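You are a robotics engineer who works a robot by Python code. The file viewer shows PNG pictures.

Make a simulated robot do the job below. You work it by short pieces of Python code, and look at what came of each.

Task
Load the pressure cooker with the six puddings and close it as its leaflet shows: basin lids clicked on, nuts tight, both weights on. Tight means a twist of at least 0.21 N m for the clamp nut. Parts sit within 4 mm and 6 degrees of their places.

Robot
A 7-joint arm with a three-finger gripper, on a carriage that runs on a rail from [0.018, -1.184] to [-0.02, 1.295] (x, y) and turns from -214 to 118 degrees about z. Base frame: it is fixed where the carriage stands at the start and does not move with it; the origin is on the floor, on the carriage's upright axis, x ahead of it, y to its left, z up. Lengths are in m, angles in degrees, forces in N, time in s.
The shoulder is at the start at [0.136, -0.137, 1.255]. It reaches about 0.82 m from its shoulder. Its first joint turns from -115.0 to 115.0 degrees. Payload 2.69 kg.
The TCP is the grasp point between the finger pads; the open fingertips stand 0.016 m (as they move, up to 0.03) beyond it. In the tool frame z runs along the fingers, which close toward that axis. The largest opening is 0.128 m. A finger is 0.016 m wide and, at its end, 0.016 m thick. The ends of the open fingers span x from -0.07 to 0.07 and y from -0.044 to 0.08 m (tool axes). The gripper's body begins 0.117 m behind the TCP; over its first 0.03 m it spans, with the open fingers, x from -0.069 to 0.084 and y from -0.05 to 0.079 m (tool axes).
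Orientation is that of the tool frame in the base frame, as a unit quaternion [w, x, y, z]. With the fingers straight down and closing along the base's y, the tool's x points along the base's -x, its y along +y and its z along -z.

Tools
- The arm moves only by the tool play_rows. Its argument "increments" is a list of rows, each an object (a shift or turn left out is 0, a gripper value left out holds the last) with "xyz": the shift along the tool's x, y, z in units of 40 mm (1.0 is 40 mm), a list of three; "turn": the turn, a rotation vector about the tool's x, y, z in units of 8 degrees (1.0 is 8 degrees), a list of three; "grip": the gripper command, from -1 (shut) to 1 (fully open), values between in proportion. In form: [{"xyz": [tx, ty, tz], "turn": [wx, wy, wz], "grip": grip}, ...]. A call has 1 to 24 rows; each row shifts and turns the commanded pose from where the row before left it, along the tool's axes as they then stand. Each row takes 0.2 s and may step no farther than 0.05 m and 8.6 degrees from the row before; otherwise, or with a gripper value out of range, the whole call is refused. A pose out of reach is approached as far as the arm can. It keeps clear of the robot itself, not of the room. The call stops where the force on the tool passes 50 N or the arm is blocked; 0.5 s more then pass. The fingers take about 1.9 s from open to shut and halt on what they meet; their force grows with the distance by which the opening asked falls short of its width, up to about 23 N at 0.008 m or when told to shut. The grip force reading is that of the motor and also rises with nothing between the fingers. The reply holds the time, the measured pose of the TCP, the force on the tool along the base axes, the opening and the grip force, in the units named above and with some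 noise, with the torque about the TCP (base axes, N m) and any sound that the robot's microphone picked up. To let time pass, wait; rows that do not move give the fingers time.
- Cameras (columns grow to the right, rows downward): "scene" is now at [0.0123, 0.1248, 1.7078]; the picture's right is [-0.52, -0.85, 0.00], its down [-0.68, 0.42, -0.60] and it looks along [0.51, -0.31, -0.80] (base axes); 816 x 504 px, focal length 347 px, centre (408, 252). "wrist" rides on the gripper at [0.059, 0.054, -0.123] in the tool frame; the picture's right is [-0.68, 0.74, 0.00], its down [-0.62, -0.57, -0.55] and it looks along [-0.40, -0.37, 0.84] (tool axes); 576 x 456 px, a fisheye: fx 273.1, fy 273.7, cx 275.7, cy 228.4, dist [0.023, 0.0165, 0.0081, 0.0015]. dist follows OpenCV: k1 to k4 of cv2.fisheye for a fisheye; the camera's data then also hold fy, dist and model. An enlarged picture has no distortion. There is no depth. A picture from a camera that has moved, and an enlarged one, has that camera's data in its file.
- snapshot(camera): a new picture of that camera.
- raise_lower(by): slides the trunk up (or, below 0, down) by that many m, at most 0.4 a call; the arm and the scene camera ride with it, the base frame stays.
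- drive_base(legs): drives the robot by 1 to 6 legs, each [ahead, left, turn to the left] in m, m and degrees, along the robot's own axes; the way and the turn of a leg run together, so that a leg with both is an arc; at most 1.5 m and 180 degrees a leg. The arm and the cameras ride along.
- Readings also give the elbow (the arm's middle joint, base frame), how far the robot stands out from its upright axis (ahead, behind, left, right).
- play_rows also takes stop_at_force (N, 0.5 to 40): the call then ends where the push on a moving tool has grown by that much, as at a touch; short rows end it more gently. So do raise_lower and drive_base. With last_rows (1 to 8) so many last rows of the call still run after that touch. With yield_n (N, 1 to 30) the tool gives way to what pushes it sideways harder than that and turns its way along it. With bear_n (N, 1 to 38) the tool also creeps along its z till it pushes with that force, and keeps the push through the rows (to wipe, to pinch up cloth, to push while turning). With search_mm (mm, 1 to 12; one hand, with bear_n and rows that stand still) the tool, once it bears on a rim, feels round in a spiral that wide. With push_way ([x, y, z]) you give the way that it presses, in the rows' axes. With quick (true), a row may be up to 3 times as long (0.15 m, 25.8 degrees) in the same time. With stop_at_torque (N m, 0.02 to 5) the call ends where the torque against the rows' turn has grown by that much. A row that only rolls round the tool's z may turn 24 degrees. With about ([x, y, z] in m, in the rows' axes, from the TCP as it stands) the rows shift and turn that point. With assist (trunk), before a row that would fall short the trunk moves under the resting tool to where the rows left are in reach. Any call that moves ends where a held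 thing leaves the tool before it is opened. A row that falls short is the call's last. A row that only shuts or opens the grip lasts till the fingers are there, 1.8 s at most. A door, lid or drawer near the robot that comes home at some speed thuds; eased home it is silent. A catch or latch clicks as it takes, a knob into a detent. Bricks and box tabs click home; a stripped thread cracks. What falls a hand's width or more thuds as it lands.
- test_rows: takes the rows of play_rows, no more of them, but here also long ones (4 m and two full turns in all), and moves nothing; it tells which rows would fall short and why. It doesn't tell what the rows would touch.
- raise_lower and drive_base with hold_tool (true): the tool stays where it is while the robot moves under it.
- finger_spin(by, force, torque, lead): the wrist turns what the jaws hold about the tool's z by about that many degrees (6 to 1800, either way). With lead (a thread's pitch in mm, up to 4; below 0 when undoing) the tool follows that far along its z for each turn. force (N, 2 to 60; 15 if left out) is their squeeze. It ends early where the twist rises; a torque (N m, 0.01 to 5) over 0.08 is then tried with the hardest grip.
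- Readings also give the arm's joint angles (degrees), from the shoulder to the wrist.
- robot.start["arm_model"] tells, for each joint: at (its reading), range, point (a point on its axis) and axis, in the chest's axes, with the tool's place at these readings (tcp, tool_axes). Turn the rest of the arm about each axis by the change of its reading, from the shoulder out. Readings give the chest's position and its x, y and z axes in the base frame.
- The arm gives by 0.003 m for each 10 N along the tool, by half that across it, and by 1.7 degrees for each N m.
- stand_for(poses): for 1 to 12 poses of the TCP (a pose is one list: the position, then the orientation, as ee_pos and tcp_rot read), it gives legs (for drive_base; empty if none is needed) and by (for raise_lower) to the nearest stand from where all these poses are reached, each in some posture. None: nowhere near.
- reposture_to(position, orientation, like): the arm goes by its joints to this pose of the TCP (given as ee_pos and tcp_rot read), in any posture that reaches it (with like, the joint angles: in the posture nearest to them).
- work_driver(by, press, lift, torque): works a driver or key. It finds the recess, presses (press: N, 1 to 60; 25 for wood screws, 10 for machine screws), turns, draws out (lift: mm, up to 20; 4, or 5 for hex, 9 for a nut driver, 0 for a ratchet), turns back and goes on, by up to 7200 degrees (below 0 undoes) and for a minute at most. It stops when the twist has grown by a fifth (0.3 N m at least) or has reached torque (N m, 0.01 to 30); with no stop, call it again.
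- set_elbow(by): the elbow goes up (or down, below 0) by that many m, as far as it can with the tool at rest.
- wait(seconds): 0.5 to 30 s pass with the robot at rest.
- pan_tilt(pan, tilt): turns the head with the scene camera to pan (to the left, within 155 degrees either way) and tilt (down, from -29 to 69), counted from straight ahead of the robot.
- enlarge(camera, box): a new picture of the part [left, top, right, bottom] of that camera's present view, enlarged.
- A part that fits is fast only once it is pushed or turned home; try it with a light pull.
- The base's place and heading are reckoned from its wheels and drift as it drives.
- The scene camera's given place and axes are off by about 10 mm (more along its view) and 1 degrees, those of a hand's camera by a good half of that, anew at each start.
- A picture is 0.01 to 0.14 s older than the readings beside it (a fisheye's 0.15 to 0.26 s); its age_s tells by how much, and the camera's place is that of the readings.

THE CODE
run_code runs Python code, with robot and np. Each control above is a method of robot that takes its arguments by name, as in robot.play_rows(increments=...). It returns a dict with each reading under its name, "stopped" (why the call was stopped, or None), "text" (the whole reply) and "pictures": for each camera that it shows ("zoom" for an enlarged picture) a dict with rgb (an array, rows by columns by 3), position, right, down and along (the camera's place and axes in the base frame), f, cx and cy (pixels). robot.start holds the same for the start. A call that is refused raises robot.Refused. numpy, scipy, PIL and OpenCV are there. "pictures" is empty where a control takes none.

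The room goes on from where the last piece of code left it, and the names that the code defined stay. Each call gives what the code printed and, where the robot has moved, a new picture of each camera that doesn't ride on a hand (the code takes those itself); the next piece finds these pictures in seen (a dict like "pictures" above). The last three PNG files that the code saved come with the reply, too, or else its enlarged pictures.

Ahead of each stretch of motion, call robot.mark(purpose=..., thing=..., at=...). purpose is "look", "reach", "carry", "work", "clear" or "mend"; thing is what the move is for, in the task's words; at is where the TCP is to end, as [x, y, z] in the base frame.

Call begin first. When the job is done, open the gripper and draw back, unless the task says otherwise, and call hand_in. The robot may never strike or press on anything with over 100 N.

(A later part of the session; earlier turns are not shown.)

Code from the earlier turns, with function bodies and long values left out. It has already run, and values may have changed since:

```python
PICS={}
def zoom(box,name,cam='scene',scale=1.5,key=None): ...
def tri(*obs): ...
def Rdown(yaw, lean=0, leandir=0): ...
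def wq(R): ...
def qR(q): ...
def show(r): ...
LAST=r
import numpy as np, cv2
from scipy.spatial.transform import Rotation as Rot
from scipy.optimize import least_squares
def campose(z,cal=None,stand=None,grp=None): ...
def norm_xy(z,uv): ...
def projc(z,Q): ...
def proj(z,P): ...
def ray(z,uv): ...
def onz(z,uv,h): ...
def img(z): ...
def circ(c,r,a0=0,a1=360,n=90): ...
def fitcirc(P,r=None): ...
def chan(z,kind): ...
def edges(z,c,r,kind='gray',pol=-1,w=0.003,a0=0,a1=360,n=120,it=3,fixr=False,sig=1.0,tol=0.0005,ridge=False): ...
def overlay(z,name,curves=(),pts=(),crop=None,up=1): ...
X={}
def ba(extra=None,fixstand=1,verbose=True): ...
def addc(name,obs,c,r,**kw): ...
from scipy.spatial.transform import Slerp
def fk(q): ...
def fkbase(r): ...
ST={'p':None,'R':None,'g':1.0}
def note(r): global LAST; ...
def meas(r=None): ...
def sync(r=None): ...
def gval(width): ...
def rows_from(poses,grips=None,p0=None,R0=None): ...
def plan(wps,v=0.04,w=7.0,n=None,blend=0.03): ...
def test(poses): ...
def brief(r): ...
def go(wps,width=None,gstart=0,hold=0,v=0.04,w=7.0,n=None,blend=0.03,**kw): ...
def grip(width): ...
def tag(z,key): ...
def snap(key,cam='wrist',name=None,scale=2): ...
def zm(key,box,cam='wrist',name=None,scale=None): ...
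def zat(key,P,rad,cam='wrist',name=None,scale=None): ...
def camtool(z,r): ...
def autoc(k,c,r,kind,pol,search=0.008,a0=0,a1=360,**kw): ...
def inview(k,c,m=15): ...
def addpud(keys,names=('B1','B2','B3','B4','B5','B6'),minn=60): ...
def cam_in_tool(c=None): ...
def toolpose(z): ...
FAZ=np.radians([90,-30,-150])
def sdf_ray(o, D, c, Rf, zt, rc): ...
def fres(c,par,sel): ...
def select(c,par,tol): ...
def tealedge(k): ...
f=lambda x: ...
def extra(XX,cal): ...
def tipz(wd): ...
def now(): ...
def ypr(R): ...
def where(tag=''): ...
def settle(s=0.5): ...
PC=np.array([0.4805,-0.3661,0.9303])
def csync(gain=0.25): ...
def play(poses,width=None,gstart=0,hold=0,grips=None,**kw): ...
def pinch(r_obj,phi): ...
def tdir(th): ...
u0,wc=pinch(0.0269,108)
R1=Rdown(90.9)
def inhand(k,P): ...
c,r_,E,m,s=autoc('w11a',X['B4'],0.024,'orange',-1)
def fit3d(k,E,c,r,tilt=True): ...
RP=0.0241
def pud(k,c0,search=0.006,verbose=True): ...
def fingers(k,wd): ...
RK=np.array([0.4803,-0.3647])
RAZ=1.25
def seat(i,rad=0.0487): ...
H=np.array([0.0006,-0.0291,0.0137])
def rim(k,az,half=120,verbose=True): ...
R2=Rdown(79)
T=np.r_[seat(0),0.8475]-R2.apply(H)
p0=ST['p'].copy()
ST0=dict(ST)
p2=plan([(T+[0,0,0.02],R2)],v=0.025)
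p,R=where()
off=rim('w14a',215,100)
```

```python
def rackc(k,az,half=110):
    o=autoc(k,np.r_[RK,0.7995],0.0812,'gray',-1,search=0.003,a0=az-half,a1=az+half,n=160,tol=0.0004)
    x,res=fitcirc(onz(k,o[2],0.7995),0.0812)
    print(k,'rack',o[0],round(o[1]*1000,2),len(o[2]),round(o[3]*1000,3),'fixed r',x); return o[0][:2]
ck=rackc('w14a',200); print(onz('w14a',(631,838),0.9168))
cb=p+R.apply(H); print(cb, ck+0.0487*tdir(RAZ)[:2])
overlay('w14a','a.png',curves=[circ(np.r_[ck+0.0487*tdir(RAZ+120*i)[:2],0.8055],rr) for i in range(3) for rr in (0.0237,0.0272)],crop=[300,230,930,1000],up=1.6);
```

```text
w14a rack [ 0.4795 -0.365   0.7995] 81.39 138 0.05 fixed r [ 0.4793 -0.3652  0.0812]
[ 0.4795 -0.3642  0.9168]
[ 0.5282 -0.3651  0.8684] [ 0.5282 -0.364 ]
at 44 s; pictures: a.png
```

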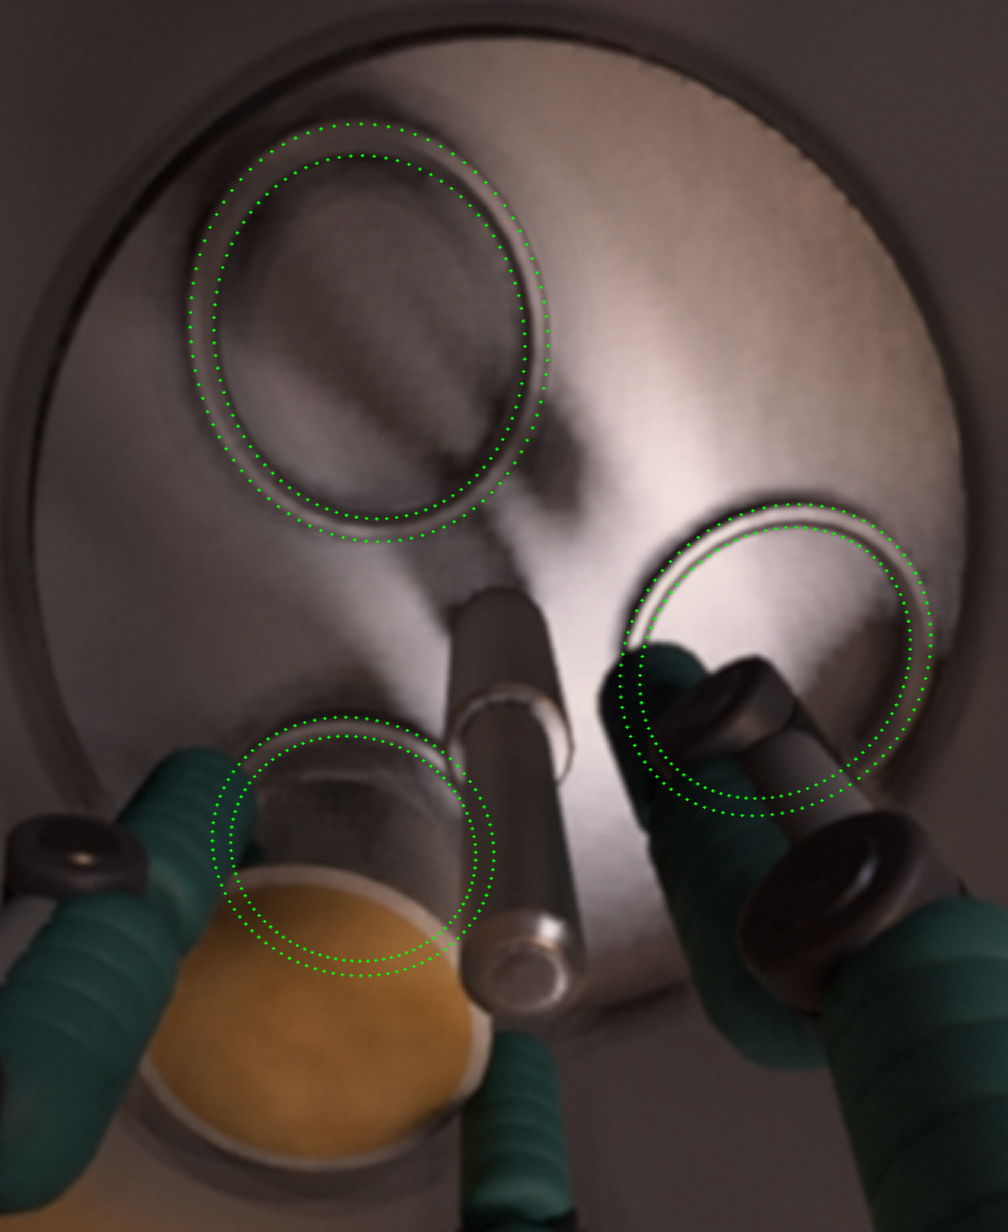

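```python
def lower(dxy,dz,step=0.002,force=2.5,R=None,fast=0.0):
    """from the commanded pose: shift sideways in the first rows and sink by dz, stopping at a touch"""
    p0=ST['p'].copy(); R=ST['R'] if R is None else R; zs=[]
    z=0
    while z<dz-1e-6:
        z=min(z+(0.005 if z+0.005<=fast+1e-6 else step),dz); zs.append(z)
    poses=[(p0+np.r_[np.array(dxy[:2])*min((i+1)/2,1),-z],R) for i,z in enumerate(zs)]
    return play(poses,stop_at_force=force)
csync()
r=lower([0,0.0008],0.026,fast=0.015,force=2)
r=settle(); brief(r); p,R=where()
zm('w15a',[110,10,430,300],name='a.png')
pud('w15a',p+R.apply(H)); ck=rackc('w15a',200); print(ck+0.0487*tdir(RAZ)[:2])
```

```text
t 46.6 p [ 0.4995 -0.3571  0.8606] err [-0.2  1.2  4.4] [0.05 0.11 0.28] F [0.1, 0.2, 0.0] T [0.02, 0.0, 0.01] w 0.058 gf 9.4 q [-18, -28, 56, 95, -9, 34, -42] chest z 1.1937 ["joints allow a turn about the tool's z of: [230.0, -130.0]", "stopped in row 8: the force on the tool changed by as much as was asked; the commanded pose now lies on the row's line, as far along as the tool got"]
STOPPED stopped in row 8: the force on the tool changed by as much as was asked; the commanded pose now lies on the row's line, as far along as the tool got
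t 47.1 p [ 0.4995 -0.3571  0.8606] err [ 0.9 -0.2  0.3] [0.1  0.09 0.21] F [-0.4, -0.7, -0.6] T [0.0, -0.02, 0.02] w 0.058 gf 8.5 q [-18, -28, 56, 95, -9, 34, -42] chest z 1.1937 ['mean force: [-0.44, 0.03, 0.54]']
 cam pose [ 0.4986 -0.3569  0.8603] yaw,lean x,y [79.24 -0.1  -0.14] err mm [0. 0. 0.] [-0.05  0.02  0.07]
w15a level [ 0.527  -0.3629  0.8465] 23.93 74 | sized [ 0.5276 -0.3626  0.8456] 0.044 | free [ 0.5275 -0.3627  0.8459] [0.1 0.3] 0.056 | in hand [ 0.0002 -0.0295  0.0144]
w15a rack [ 0.4791 -0.3645  0.7995] 80.88 132 0.065 fixed r [ 0.4795 -0.3643  0.0812]
[ 0.5278 -0.3635]
at 47 s; pictures: scene, a.png
```

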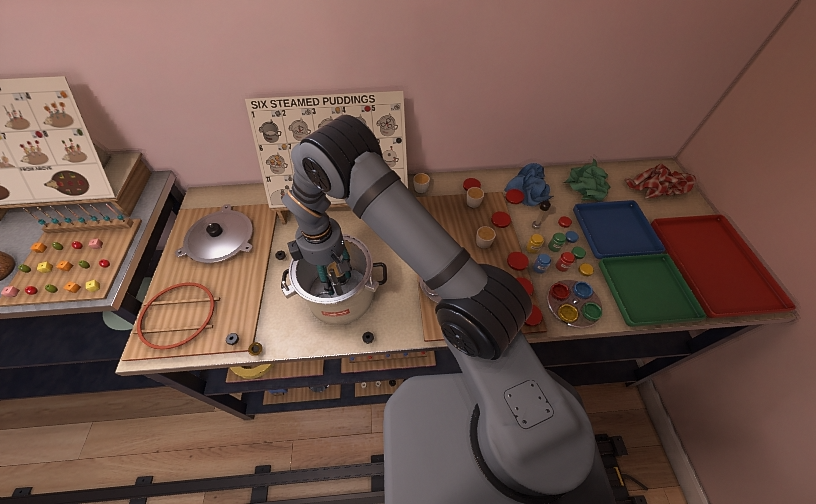

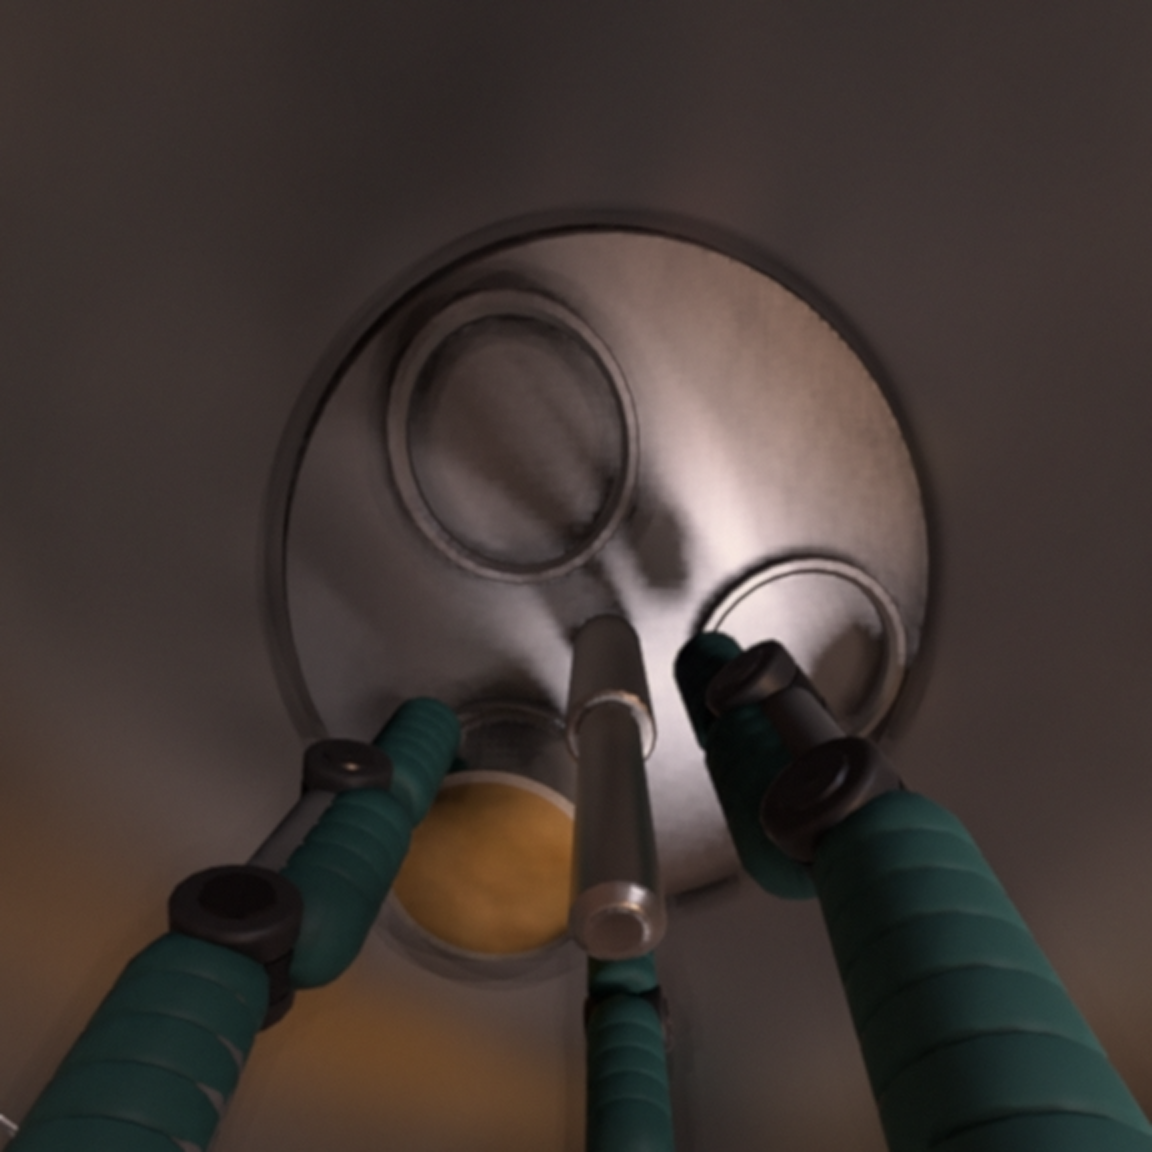

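```python
def leave_pot_to(T,R,width,hover=0.05,via=None,gstart=4,zsafe=1.015):
    csync(); p0=ST['p'].copy(); R0=ST['R']
    up=np.r_[p0[:2],zsafe]; H_=T+[0,0,hover]
    d=(H_-up)[:2]; L=np.linalg.norm(d)
    mid=np.r_[up[:2]+d*min(0.19/L,0.7),zsafe] if via is None else np.array(via)
    Rm=Slerp([0,1],Rot.concatenate([R0,R]))([0.5])[0]
    p=plan([(up,None),(mid,Rm),(H_+[0,0,0.035],R),(H_,R)],blend=0.035); t=test(p); print(len(p),t)
    assert t.startswith('every')
    k=next(i for i,(q,_) in enumerate(p) if q[2]>0.985)
    return play(p,width=width,gstart=k)
robot.mark(purpose='clear',thing='basin',at=[0.499,-0.357,1.015])
grip(0.072)
u0,wc=0.0295,0.0607
R1=Rdown(103); T=X['B6'][:3]-R1.apply(tdir(30)*u0); T[2]=0.8398+0.0137
robot.mark(purpose='reach',thing='basin',at=T.tolist())
leave_pot_to(T,R1,0.08)
settle(); where()
zat('w16a',X['B6'],0.06,name='a.png'); c=pud('w16a',X['B6'])[0]
```

```text
t 47.9 p [ 0.4997 -0.3569  0.8606] err [1.1 0.  0.3] [-0.06  0.1   0.12] F [-0.1, 0.5, 0.6] T [0.0, 0.03, -0.04] w 0.072 gf 0.0 q [-18, -28, 56, 95, -9, 34, -42] chest z 1.1937 ['mean force: [-0.11, 0.0, 0.1]', "joints allow a turn about the tool's z of: [230.0, -130.0]"]
15 every row is in reach
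t 51.4 p [ 0.3658 -0.6483  0.9032] err [ 0.6 -1.4 -0.3] [-0.23 -0.11 -0.09] F [0.8, -0.5, 0.8] T [-0.01, 0.09, 0.01] w 0.0799 gf 0.0 q [44, -84, 33, 142, -4, 5, -62] chest z 1.1918 ["joints allow a turn about the tool's z of: [360.0, -270.0]"]
 cam pose [ 0.3648 -0.6485  0.9042] yaw,lean x,y [-257.07    0.08   -0.13] err mm [-0.4 -1.6  0.7] [-0.13 -0.08 -0.07]
w16a level [ 0.3555 -0.6765  0.8392] 24.36 120 | sized [ 0.3551 -0.6768  0.8412] 0.015 | free [ 0.3552 -0.6768  0.8411] [-0.  -0.1] 0.014 | in hand [0.0253 0.0158 0.0631]
at 52 s; pictures: scene, a.png
```

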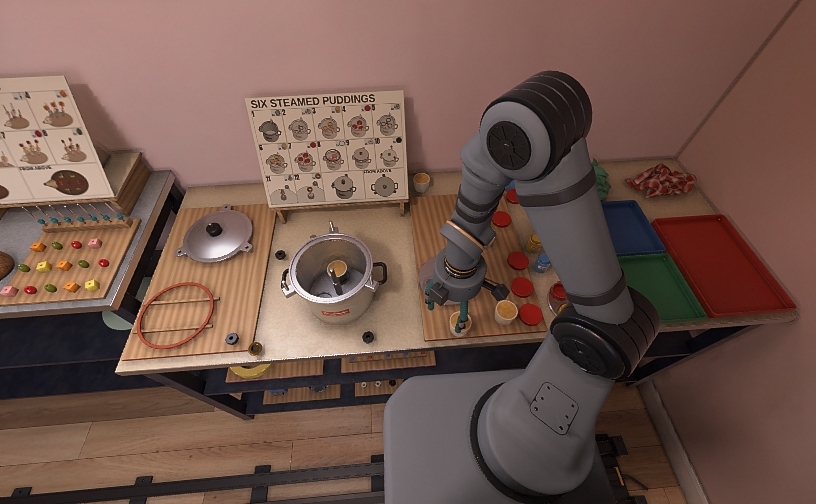

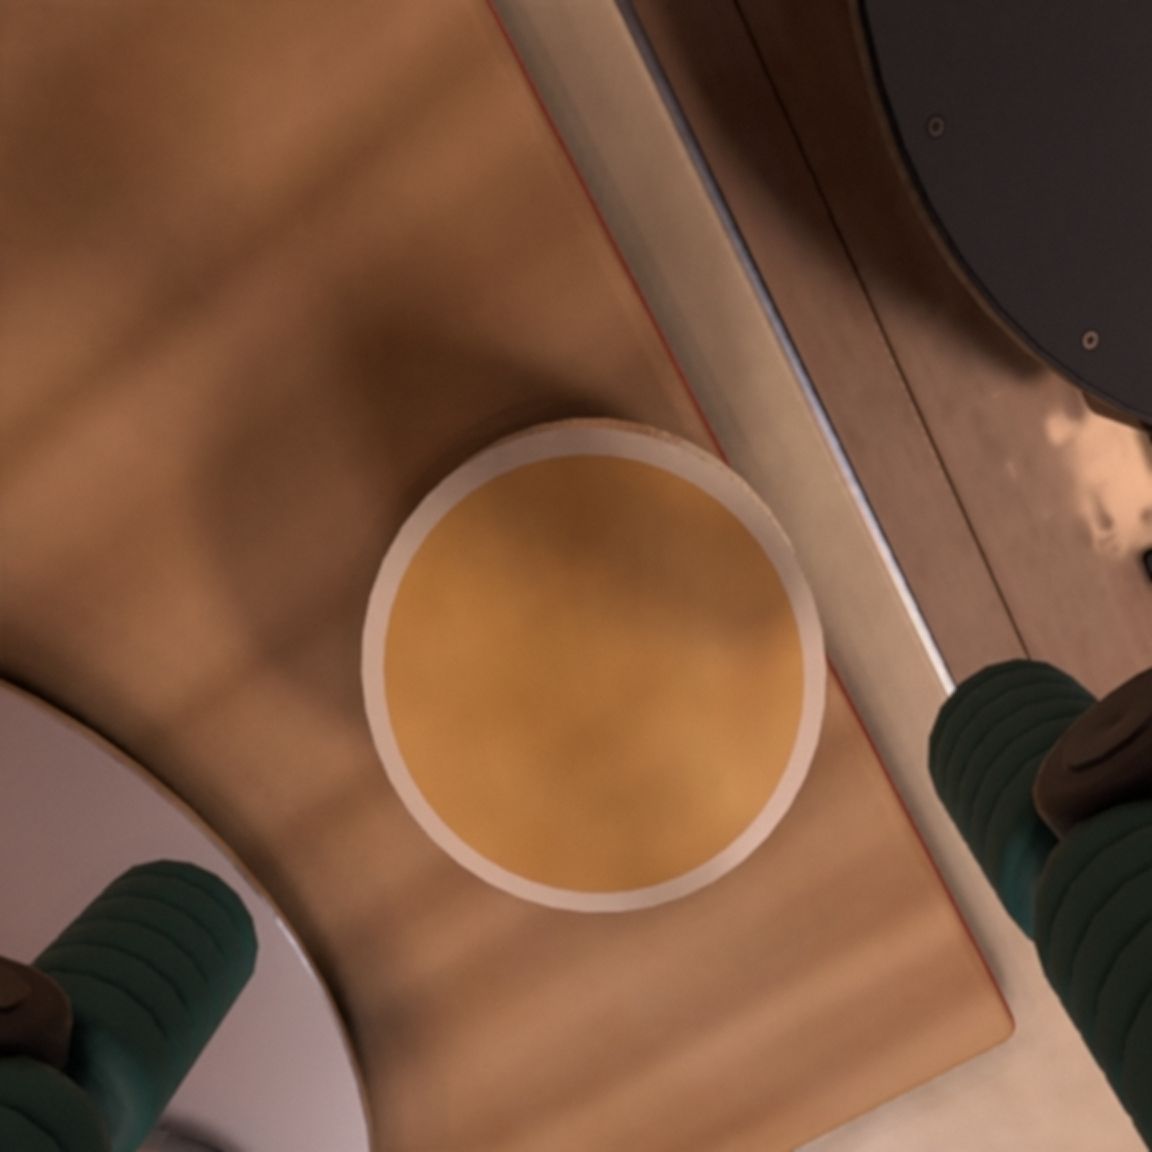

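```python
def descend(T,R,v=0.02):
    csync(); p0=ST['p']
    p=plan([(T+[0,0,min(0.025,(p0[2]-T[2])*0.5)],R),(T,R)],v=v,blend=0.01); t=test(p); assert t.startswith('every'),t
    return play(p)
T=np.array([0.3553,-0.6767,0])-R1.apply(tdir(30)*u0); T[2]=0.8405+0.0137
descend(T,R1)
settle(); where()
zat('w17a',X['B6'],0.06,name='a.png'); o=pud('w17a',X['B6']); h=inhand('w17a',o[1]); print('u,v',h@tdir(30),h@tdir(120))
```

```text
t 53.3 p [ 0.3648 -0.6486  0.8531] err [ 0.9 -0.1 -1.1] [-0.16 -0.02 -0.09] F [0.4, 0.2, -0.3] T [-0.03, -0.01, 0.01] w 0.0799 gf 0.0 q [50, -91, 46, 137, 3, -3, -64] chest z 1.1918 ["joints allow a turn about the tool's z of: [360.0, -270.0]"]
 cam pose [ 0.3645 -0.6488  0.8529] yaw,lean x,y [-257.07    0.19   -0.12] err mm [ 0.6 -0.3 -1.3] [-0.12 -0.19 -0.07]
w17a level [ 0.3571 -0.6765  0.8392] 24.18 120 | sized [ 0.357  -0.6766  0.8397] 0.019 | free [ 0.357  -0.6766  0.8396] [-0.3  0. ] 0.015 | in hand [0.0254 0.0136 0.0133]
u,v 0.028799324249102136 -0.00087836677155978
at 54 s; pictures: scene, a.png
```

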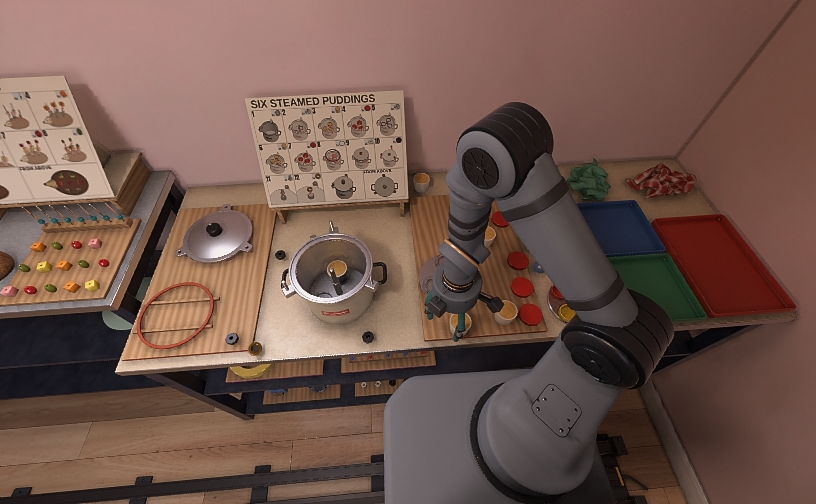

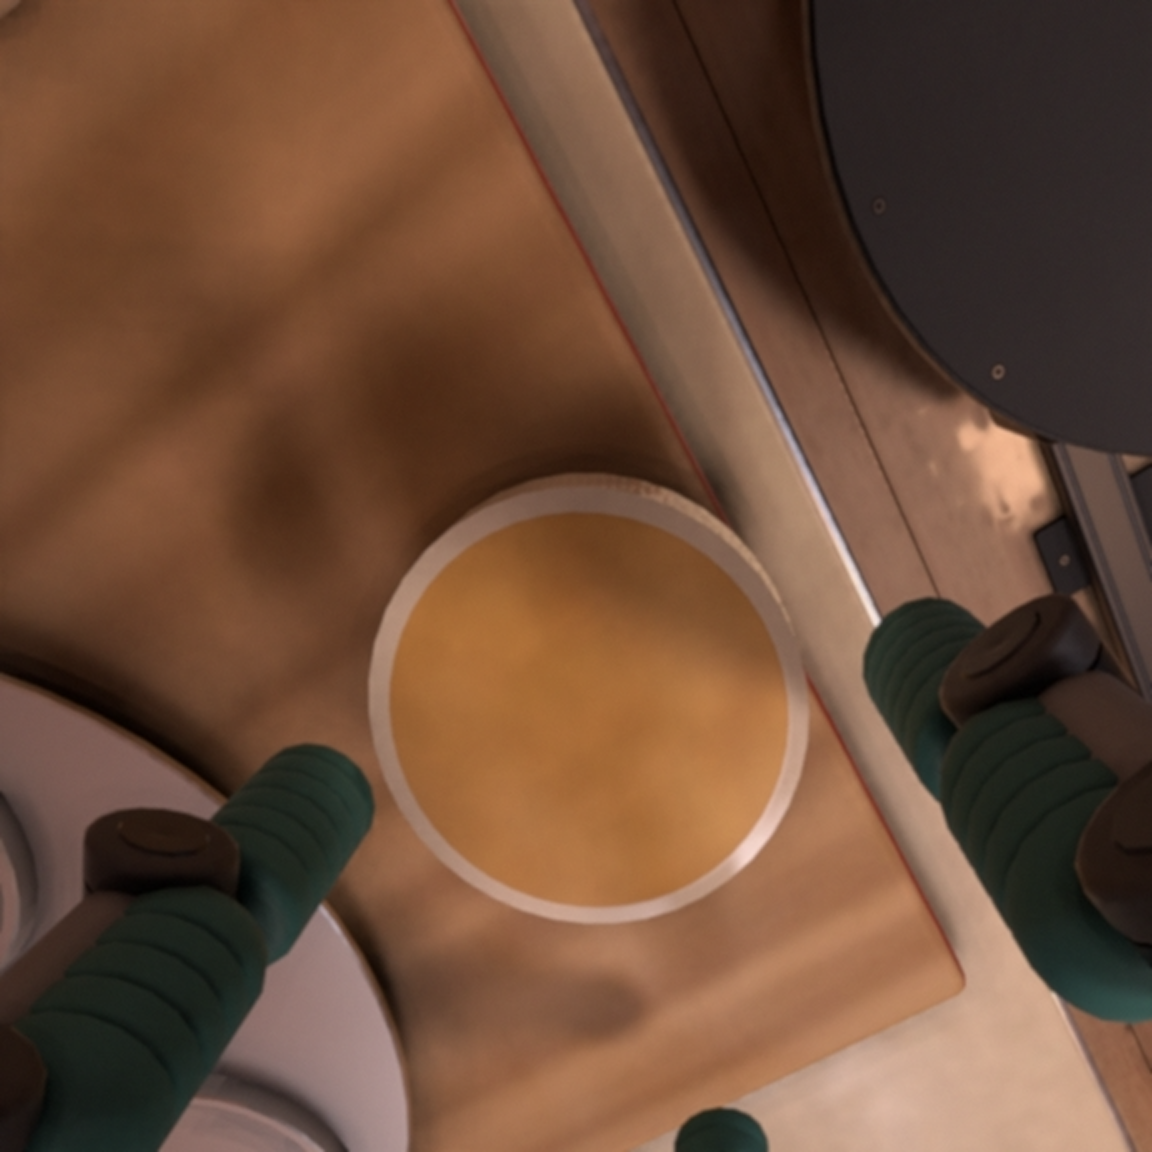

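```python
def pinch_basin(key,c,w=0.0547):
    r=grip(w); settle(0.5)
    zat(key,c,0.06,name='a.png'); o=pud(key,c); H=inhand(key,o[1]); print('H',H,'gf',LAST['gripper_force'],'w',LAST['grip_width'])
    assert LAST['gripper_force']>5
    return H
def carry_to_pot(T,R,stop,zs=1.045,lift=0.96):
    csync(); p0=ST['p'].copy(); R0=ST['R']
    d=(T-p0)[:2]; L=np.linalg.norm(d)
    Rm=Slerp([0,1],Rot.concatenate([R0,R]))([0.1,0.6])
    zc=max(0.99,stop)
    p=plan([(np.r_[p0[:2],p0[2]+0.05],None),(np.r_[p0[:2]+d*0.1,lift],Rm[0]),(np.r_[p0[:2]+d*max(1-0.2/L,0.3),zs],Rm[1]),(np.r_[T[:2],zs],R),(np.r_[T[:2],zc],R)],blend=0.035)
    if stop<zc:
        ST0=dict(ST); ST['p'],ST['R']=p[-1]; p+=plan([(np.r_[T[:2],stop],R)],v=0.025); ST.update(ST0)
    t=test(p); print(len(p),t); assert t.startswith('every')
    r=play(p); settle(); return where()
H=pinch_basin('w18a',X['B6'])
T=np.r_[seat(2),0.8465]-R1.apply(H)
robot.mark(purpose='carry',thing='basin',at=T.tolist())
p,R=carry_to_pot(T,R1,T[2]+0.02)
zm('w19a',[110,10,430,300],name='a.png')
o=pud('w19a',p+R.apply(H)); ck=rackc('w19a',60,150); print(ck+0.0487*tdir(RAZ+240)[:2])
overlay('w19a','a.png',curves=[circ(np.r_[ck+0.0487*tdir(RAZ+120*i)[:2],0.8055],rr) for i in range(3) for rr in (0.0243,0.0272)]+[circ(np.r_[ck,0.7995],0.0812,n=200)]);
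```

```text
t 54.9 p [ 0.3649 -0.6488  0.8533] err [ 1.  -0.3 -0.9] [-0.16 -0.02 -0.09] F [0.3, -0.1, 0.6] T [0.05, -0.01, -0.02] w 0.0605 gf 13.9 q [50, -91, 46, 137, 3, -3, -64] chest z 1.1918 ['mean force: [0.04, -0.08, 0.14]', "joints allow a turn about the tool's z of: [360.0, -270.0]"]
w18a level [ 0.3561 -0.676   0.8392] 24.19 120 | sized [ 0.356  -0.6761  0.8397] 0.02 | free [ 0.356  -0.6761  0.8397] [-0.2  0.2] 0.017 | in hand [0.0245 0.0144 0.0133]
H [0.0245 0.0144 0.0133] gf 13.6 w 0.0605
19 every row is in reach
t 59.6 p [ 0.4679 -0.378   0.8792] err [ 2.5  2.3 -0.6] [ 0.02 -0.16  0.07] F [0.3, -0.2, -1.6] T [0.06, 0.01, 0.01] w 0.0605 gf 13.9 q [13, -69, 56, 86, -11, 43, -59] chest z 1.1919 ["joints allow a turn about the tool's z of: [230.0, -110.0]"]
 cam pose [ 0.4655 -0.3778  0.8791] yaw,lean x,y [-257.06    0.08   -0.05] err mm [ 0.1  2.4 -0.7] [-0.05 -0.08 -0.06]
w19a level [ 0.4569 -0.405   0.8658] 24.02 120 | sized [ 0.457  -0.4049  0.8653] 0.026 | free [ 0.457  -0.4049  0.8654] [-0.2  0.2] 0.027 | in hand [0.0245 0.0144 0.0138]
w19a rack [ 0.4787 -0.3645  0.7995] 80.98 77 0.114 fixed r [ 0.4789 -0.3644  0.0812]
[ 0.4553 -0.4072]
at 60 s; pictures: scene, a.png
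```

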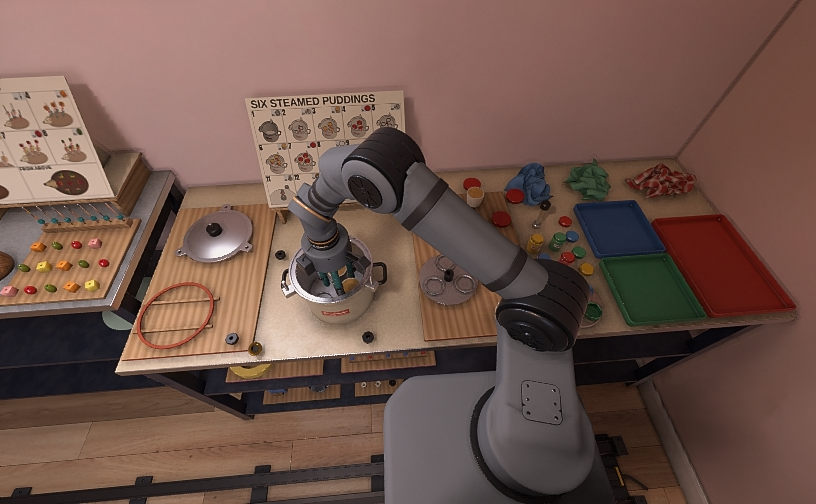

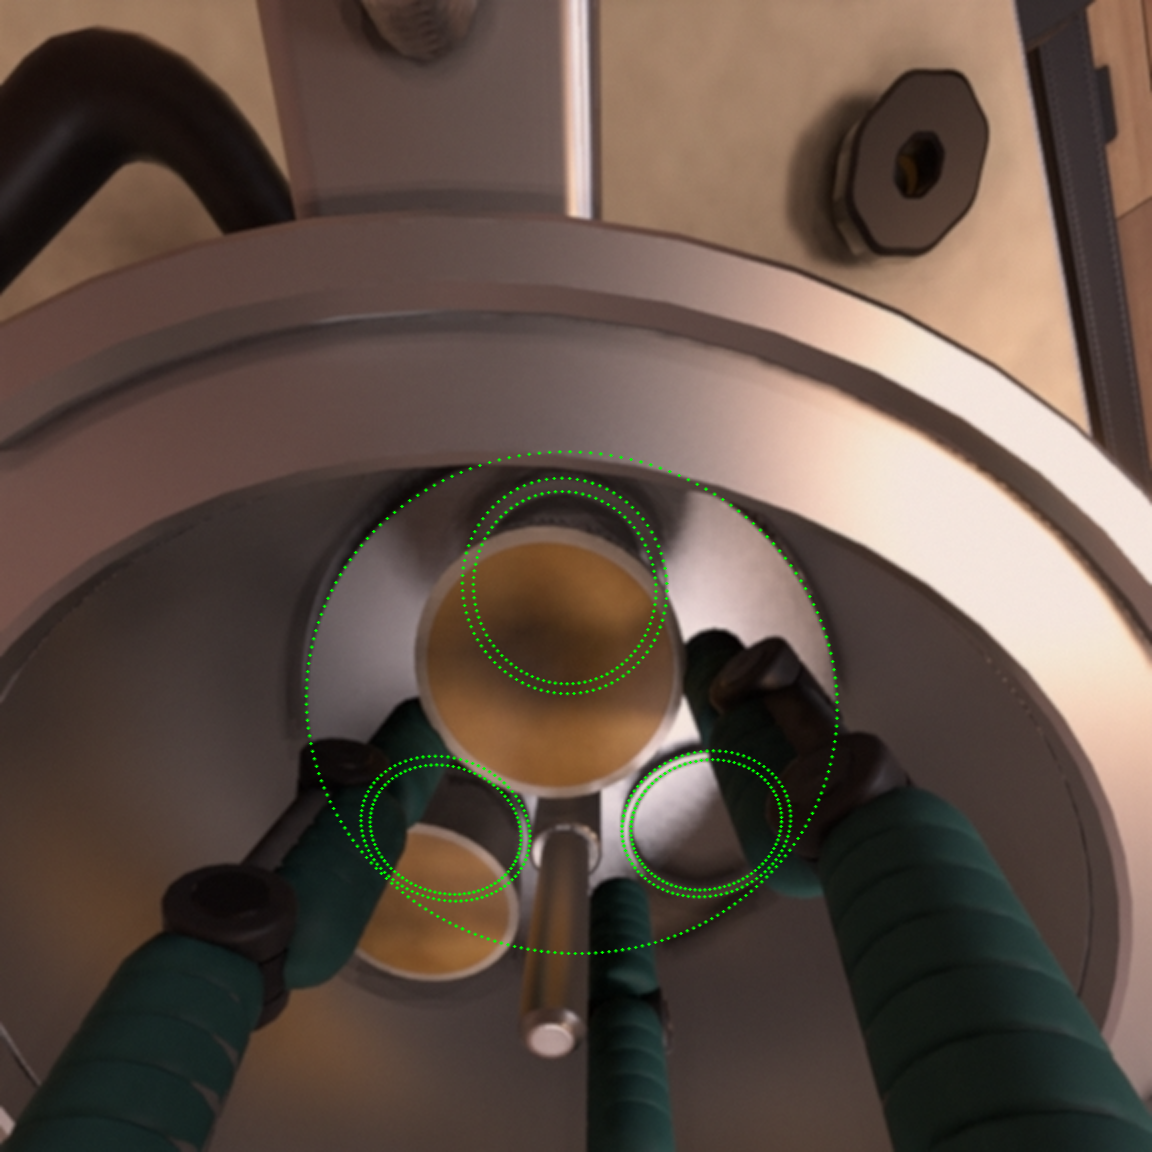

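```python
pt=onz('w19a',(551,1039),0.9168); print('post',pt); pud('w19a',np.r_[seat(0),0.8465])
ck=np.array([0.479,-0.3645]); d=ck+0.0487*tdir(RAZ+240)[:2]-o[1][:2]; print(d)
csync()
r=lower(d,0.024,fast=0.01,force=2)
r=settle(); brief(r); p,R=where()
zm('w20a',[110,10,430,300],name='a.png')
o=pud('w20a',p+R.apply(H)); o0=pud('w20a',np.r_[seat(0),0.8465]); print(np.linalg.norm(o[1][:2]-o0[0][:2]))
```

```text
post [ 0.4792 -0.3638  0.9168]
w19a level [ 0.5267 -0.3632  0.8465] 23.96 79 | sized [ 0.5272 -0.3628  0.8456] 0.038 | free [ 0.5268 -0.3632  0.8464] [0.3 0.3] 0.036 | in hand [-0.0005 -0.063   0.0328]
[-0.0014 -0.0023]
t 62.4 p [ 0.465  -0.3819  0.8603] err [ 1.  -1.8  5.2] [-0.15  0.    0.09] F [-0.2, 0.0, 0.4] T [0.02, -0.01, 0.03] w 0.0605 gf 13.3 q [14, -69, 59, 86, -11, 40, -58] chest z 1.1919 ["joints allow a turn about the tool's z of: [230.0, -110.0]", "stopped in row 9: the force on the tool changed by as much as was asked; the commanded pose now lies on the row's line, as far along as the tool got"]
STOPPED stopped in row 9: the force on the tool changed by as much as was asked; the commanded pose now lies on the row's line, as far along as the tool got
t 62.9 p [ 0.465  -0.3819  0.8603] err [ 1.8 -1.8  0.5] [-0.07  0.06  0.07] F [0.6, 0.3, 0.3] T [0.0, -0.02, -0.01] w 0.0605 gf 13.7 q [14, -69, 59, 86, -11, 40, -58] chest z 1.1919 ['mean force: [-0.08, 0.28, 0.04]']
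 cam pose [ 0.4632 -0.3801  0.8598] yaw,lean x,y [-256.98    0.12   -0.17] err mm [-0.  0. -0.] [-0.08 -0.05  0.02]
w20a level [ 0.4547 -0.4074  0.8465] 24.01 120 | sized [ 0.4548 -0.4073  0.846 ] 0.04 | free [ 0.4547 -0.4072  0.8461] [-0.   0.4] 0.036 | in hand [0.0245 0.0144 0.0137]
w20a level [ 0.5268 -0.3631  0.8465] 23.96 83 | sized [ 0.5274 -0.3627  0.8457] 0.03 | free [ 0.5274 -0.3627  0.8457] [-0.   0.1] 0.029 | in hand [-0.0026 -0.0665  0.0141]
0.08449893009695555
at 63 s; pictures: scene, a.png
```

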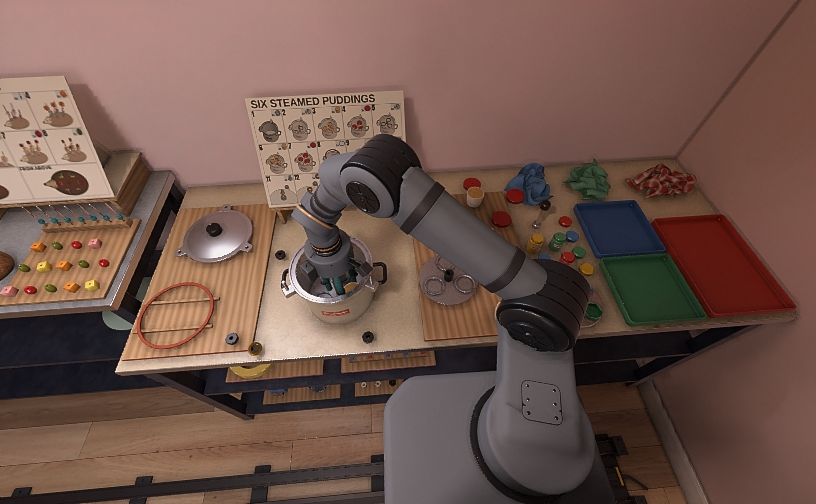

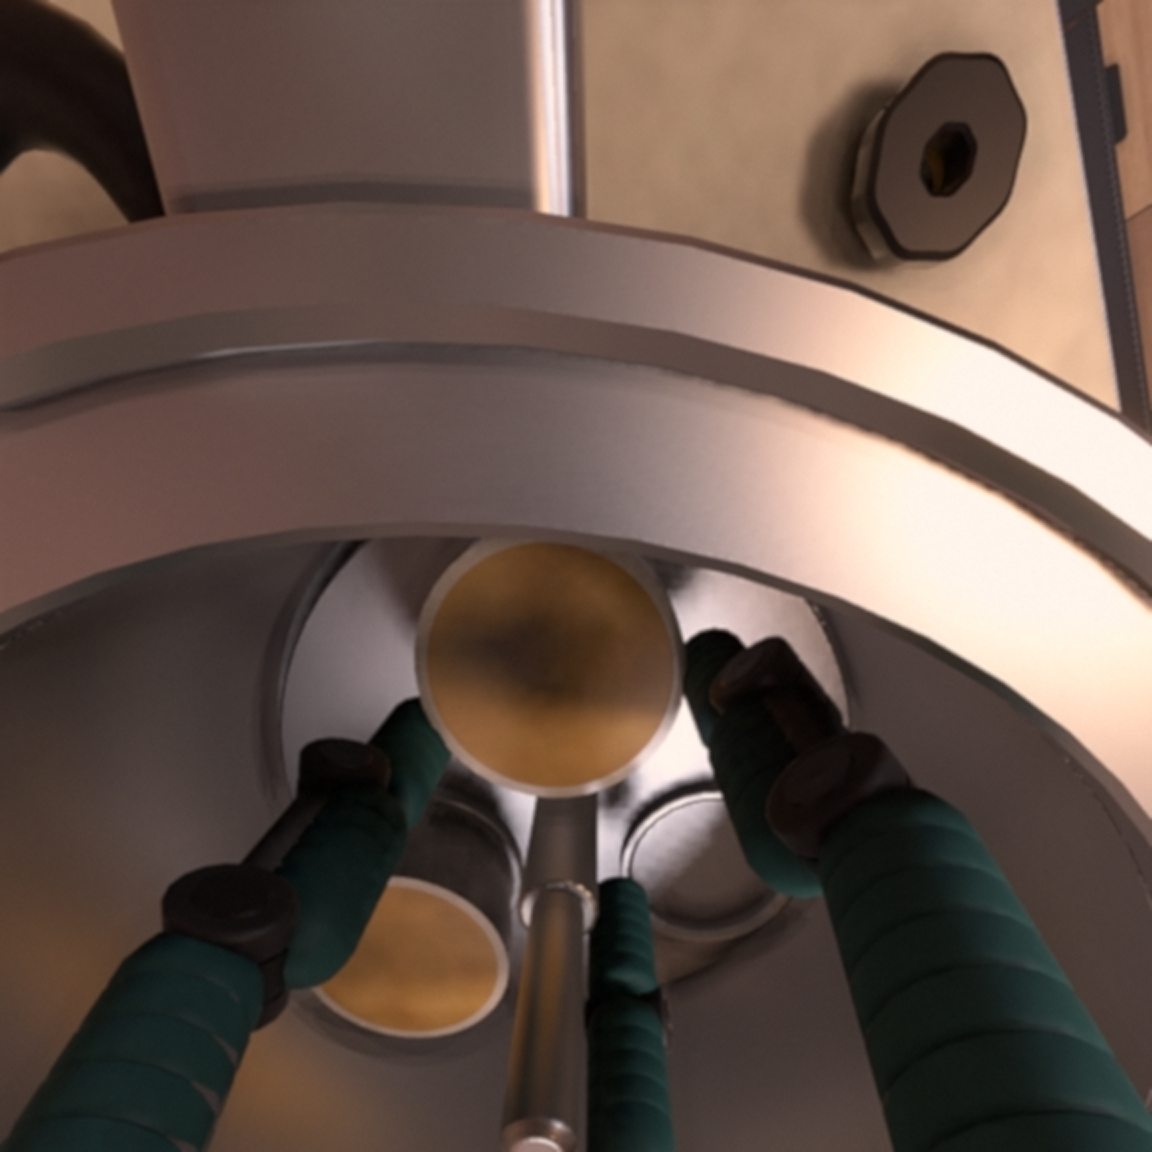

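```python
robot.mark(purpose='clear',thing='basin',at=[0.463,-0.380,1.015])
grip(0.072)
u0=0.0315
R1=Rdown(-28.75); T=X['B5'][:3]-R1.apply(tdir(30)*u0); T[2]=0.840+0.0137
robot.mark(purpose='reach',thing='basin',at=T.tolist())
leave_pot_to(T,R1,0.078)
settle(); where()
zat('w21a',X['B5'],0.06,name='a.png'); o=pud('w21a',X['B5'])
T=np.r_[o[1][:2],0]-R1.apply(tdir(30)*u0); T[2]=o[1][2]+0.0137
descend(T,R1)
settle(); where()
zat('w22a',X['B5'],0.06,name='a.png'); o=pud('w22a',X['B5']); h=inhand('w22a',o[1]); print('u,v',h@tdir(30),h@tdir(120))
```

```text
t 63.7 p [ 0.465  -0.3819  0.8602] err [ 1.8 -1.8  0.4] [-0.07  0.06  0.07] F [0.0, -0.1, 0.5] T [0.01, 0.01, -0.01] w 0.0717 gf 0.1 q [14, -69, 59, 86, -11, 40, -58] chest z 1.1919 ['mean force: [0.01, 0.07, -0.03]', "joints allow a turn about the tool's z of: [230.0, -110.0]"]
25 every row is in reach
t 66.8 p [ 0.4378 -0.5557  1.0139] err [ 0.8 -3.7 -1.1] [ 0.09  0.01 -0.16] F [-0.4, 0.0, 0.1] T [-0.02, -0.02, 0.03] w 0.0776 gf 0.0 q [32, -75, 22, 116, -13, 48, -12] chest z 1.1919 ["joints allow a turn about the tool's z of: [180.0, -160.0]"]
t 69.7 p [ 0.3966 -0.8262  0.9024] err [ 0.8 -3.6 -1.3] [0.34 0.39 0.04] F [-0.6, 0.0, -0.9] T [0.02, 0.01, 0.01] w 0.0776 gf 0.0 q [68, -71, 36, 135, -1, 11, 26] chest z 1.1922 ["joints allow a turn about the tool's z of: [180.0, -200.0]"]
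 cam pose [ 0.3954 -0.8248  0.9017] yaw,lean x,y [-28.71  -0.28   0.37] err mm [-0.4 -2.2 -2. ] [0.37 0.28 0.04]
w21a level [ 0.3796 -0.7954  0.8396] 24.09 120 | sized [ 0.3796 -0.7954  0.8395] 0.013 | free [ 0.3796 -0.7954  0.8395] [-0.1 -0. ] 0.012 | in hand [0.0275 0.018  0.0624]
t 71.3 p [ 0.396  -0.8227  0.853 ] err [ 0.  -0.4 -0.2] [0.25 0.53 0.15] F [-1.1, 0.0, -0.2] T [-0.02, -0.05, 0.04] w 0.0776 gf 0.0 q [73, -77, 47, 129, 4, 5, 27] chest z 1.1938 ["joints allow a turn about the tool's z of: [300.0, -360.0]"]
 cam pose [ 0.3963 -0.8205  0.8537] yaw,lean x,y [-28.72  -0.34   0.39] err mm [0.3 1.9 0.5] [0.39 0.34 0.03]
w22a level [ 0.3789 -0.7938  0.8396] 24.01 120 | sized [ 0.379  -0.794   0.8391] 0.014 | free [ 0.379  -0.794   0.8391] [-0. -0.] 0.014 | in hand [0.0278 0.0149 0.0149]
u,v 0.031504998670217776 -0.0010181496904168484
at 72 s; pictures: scene, a.png
```

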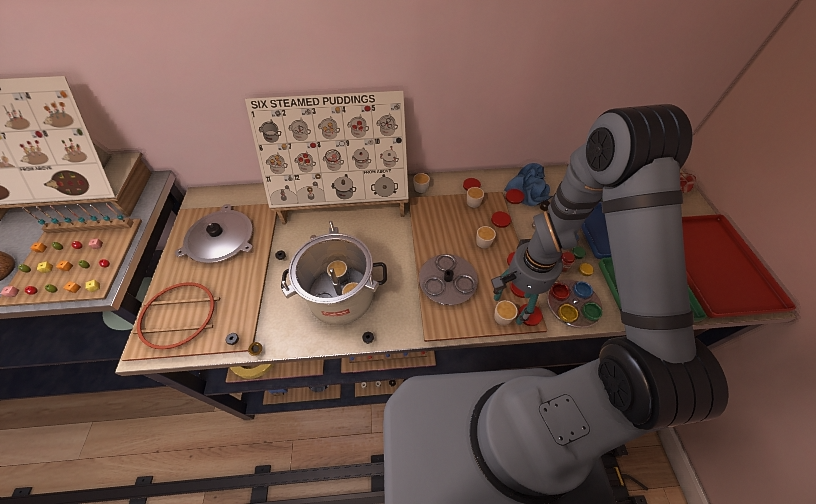

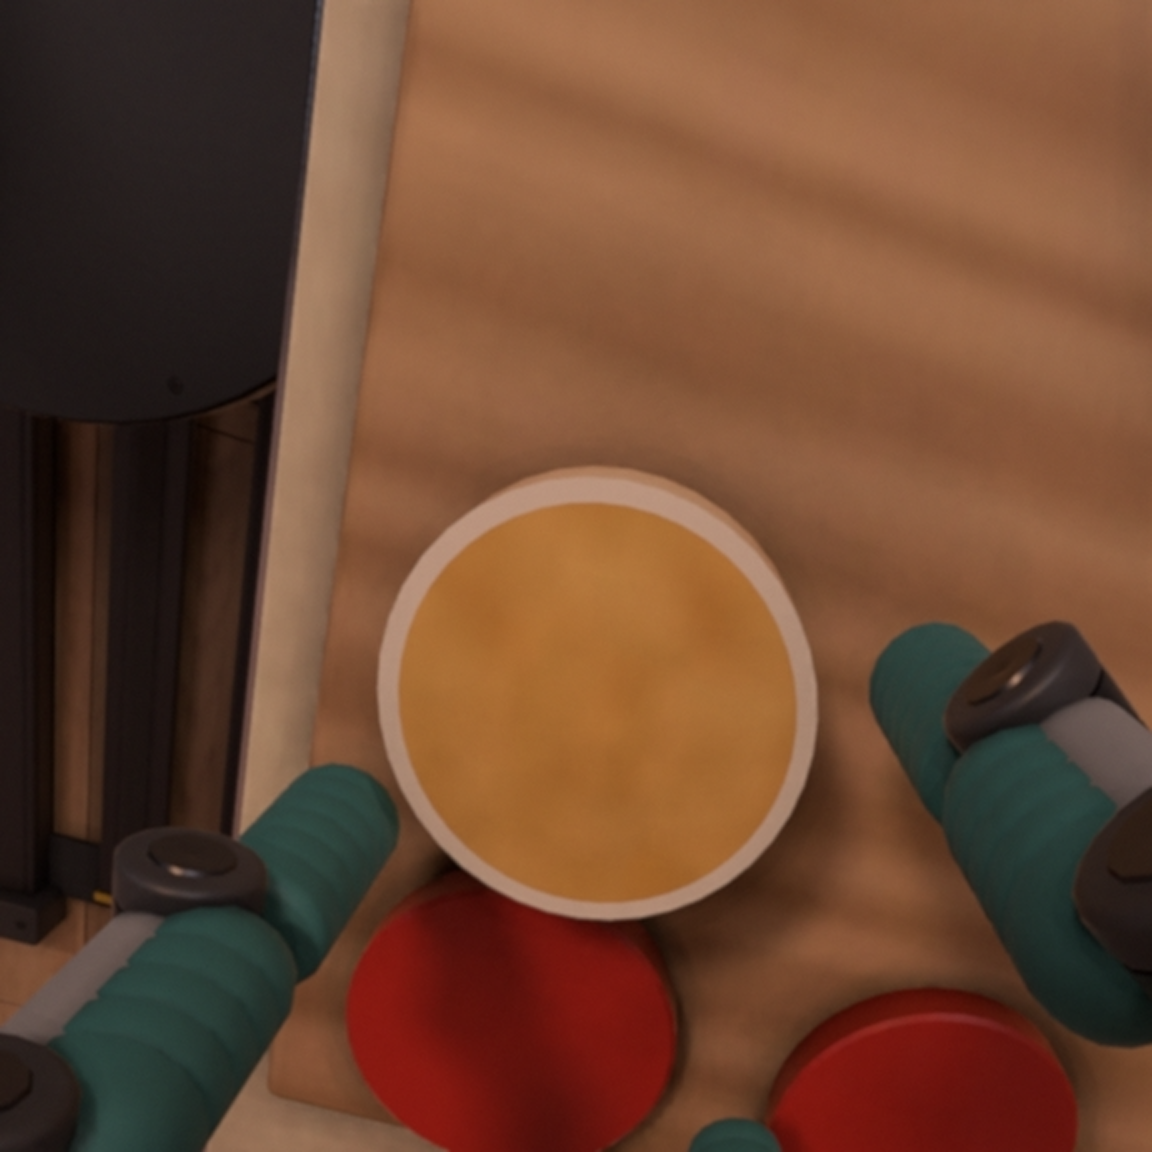

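```python
_plan=plan
def plan(wps,v=0.04,w=7.0,n=None,blend=0.03):
    p=_plan(wps,v,w,n,blend)
    if n is None and 24<len(p)<=29:
        q=_plan(wps,v,w,24,blend); rows=rows_from(q)
        if max(np.linalg.norm(r['xyz']) for r in rows)*0.04<0.0495 and max(np.linalg.norm(r['turn']) for r in rows)*8<8.5: return q
    return p
# keep this picture of two lids for their size
for n in ['L5','L6']:
    zat('w22'+n,X[n],0.05)
H=pinch_basin('w23a',X['B5'],w=0.053); print('u',H@tdir(30),'third finger from basin centre',H@tdir(30)+LAST['grip_width']/2+0.008)
T=np.r_[seat(1),0.8465]-R1.apply(H)
robot.mark(purpose='carry',thing='basin',at=T.tolist())
p,R=carry_to_pot(T,R1,0.958)
zm('w24a',[110,10,430,300],name='a.png')
o=pud('w24a',p+R.apply(H)); o0=pud('w24a',np.r_[seat(0),0.8465]); o2=pud('w24a',np.r_[seat(2),0.8465])
```

```text
t 73.0 p [ 0.3964 -0.8224  0.8533] err [ 0.4 -0.1  0.1] [0.22 0.42 0.15] F [0.2, 0.5, 0.5] T [0.0, -0.02, -0.01] w 0.0572 gf 11.1 q [73, -78, 47, 129, 4, 5, 27] chest z 1.1937 ['mean force: [-0.14, 0.34, -0.04]', "joints allow a turn about the tool's z of: [300.0, -360.0]"]
w23a level [ 0.3797 -0.7934  0.8396] 24.01 120 | sized [ 0.3797 -0.7935  0.8391] 0.015 | free [ 0.3797 -0.7935  0.8391] [ 0.  -0.1] 0.015 | in hand [0.0272 0.0155 0.0149]
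H [0.0272 0.0155 0.0149] gf 10.9 w 0.0572
u 0.031287991209837496 third finger from basin centre 0.06788799120983749
20 every row is in reach
t 77.9 p [ 0.4735 -0.3514  0.9597] err [ 2.1 -1.7  1.7] [-0.06 -0.22 -0.1 ] F [-0.3, 0.0, 0.1] T [-0.06, -0.01, -0.01] w 0.0572 gf 10.5 q [10, -66, 49, 79, -16, 61, 69] chest z 1.1946 ["joints allow a turn about the tool's z of: [100.0, -240.0]"]
 cam pose [ 0.472  -0.3503  0.9596] yaw,lean x,y [-28.84   0.07  -0.03] err mm [ 0.6 -0.6  1.6] [-0.03 -0.07 -0.09]
w24a level [ 0.4557 -0.3236  0.9446] 24.06 120 | sized [ 0.4557 -0.3237  0.9443] 0.024 | free [ 0.4557 -0.3237  0.9442] [-0.4  0.4] 0.016 | in hand [0.0271 0.0155 0.0153]
w24a level [ 0.5274 -0.3628  0.8465] 23.96 60 | sized [ 0.5278 -0.3632  0.8452] 0.105 | free [ 0.5275 -0.3628  0.8469] [-1.4 -1.6] 0.117 | in hand [-0.0545  0.0159  0.1127]
w24a level [ 0.4547 -0.4071  0.8465] 23.96 72 | sized [ 0.4547 -0.4077  0.8453] 0.05 | free [ 0.4547 -0.4075  0.8457] [ 0.1 -0.5] 0.035 | in hand [-0.0123 -0.0584  0.1139]
at 78 s; pictures: scene, a.png
```

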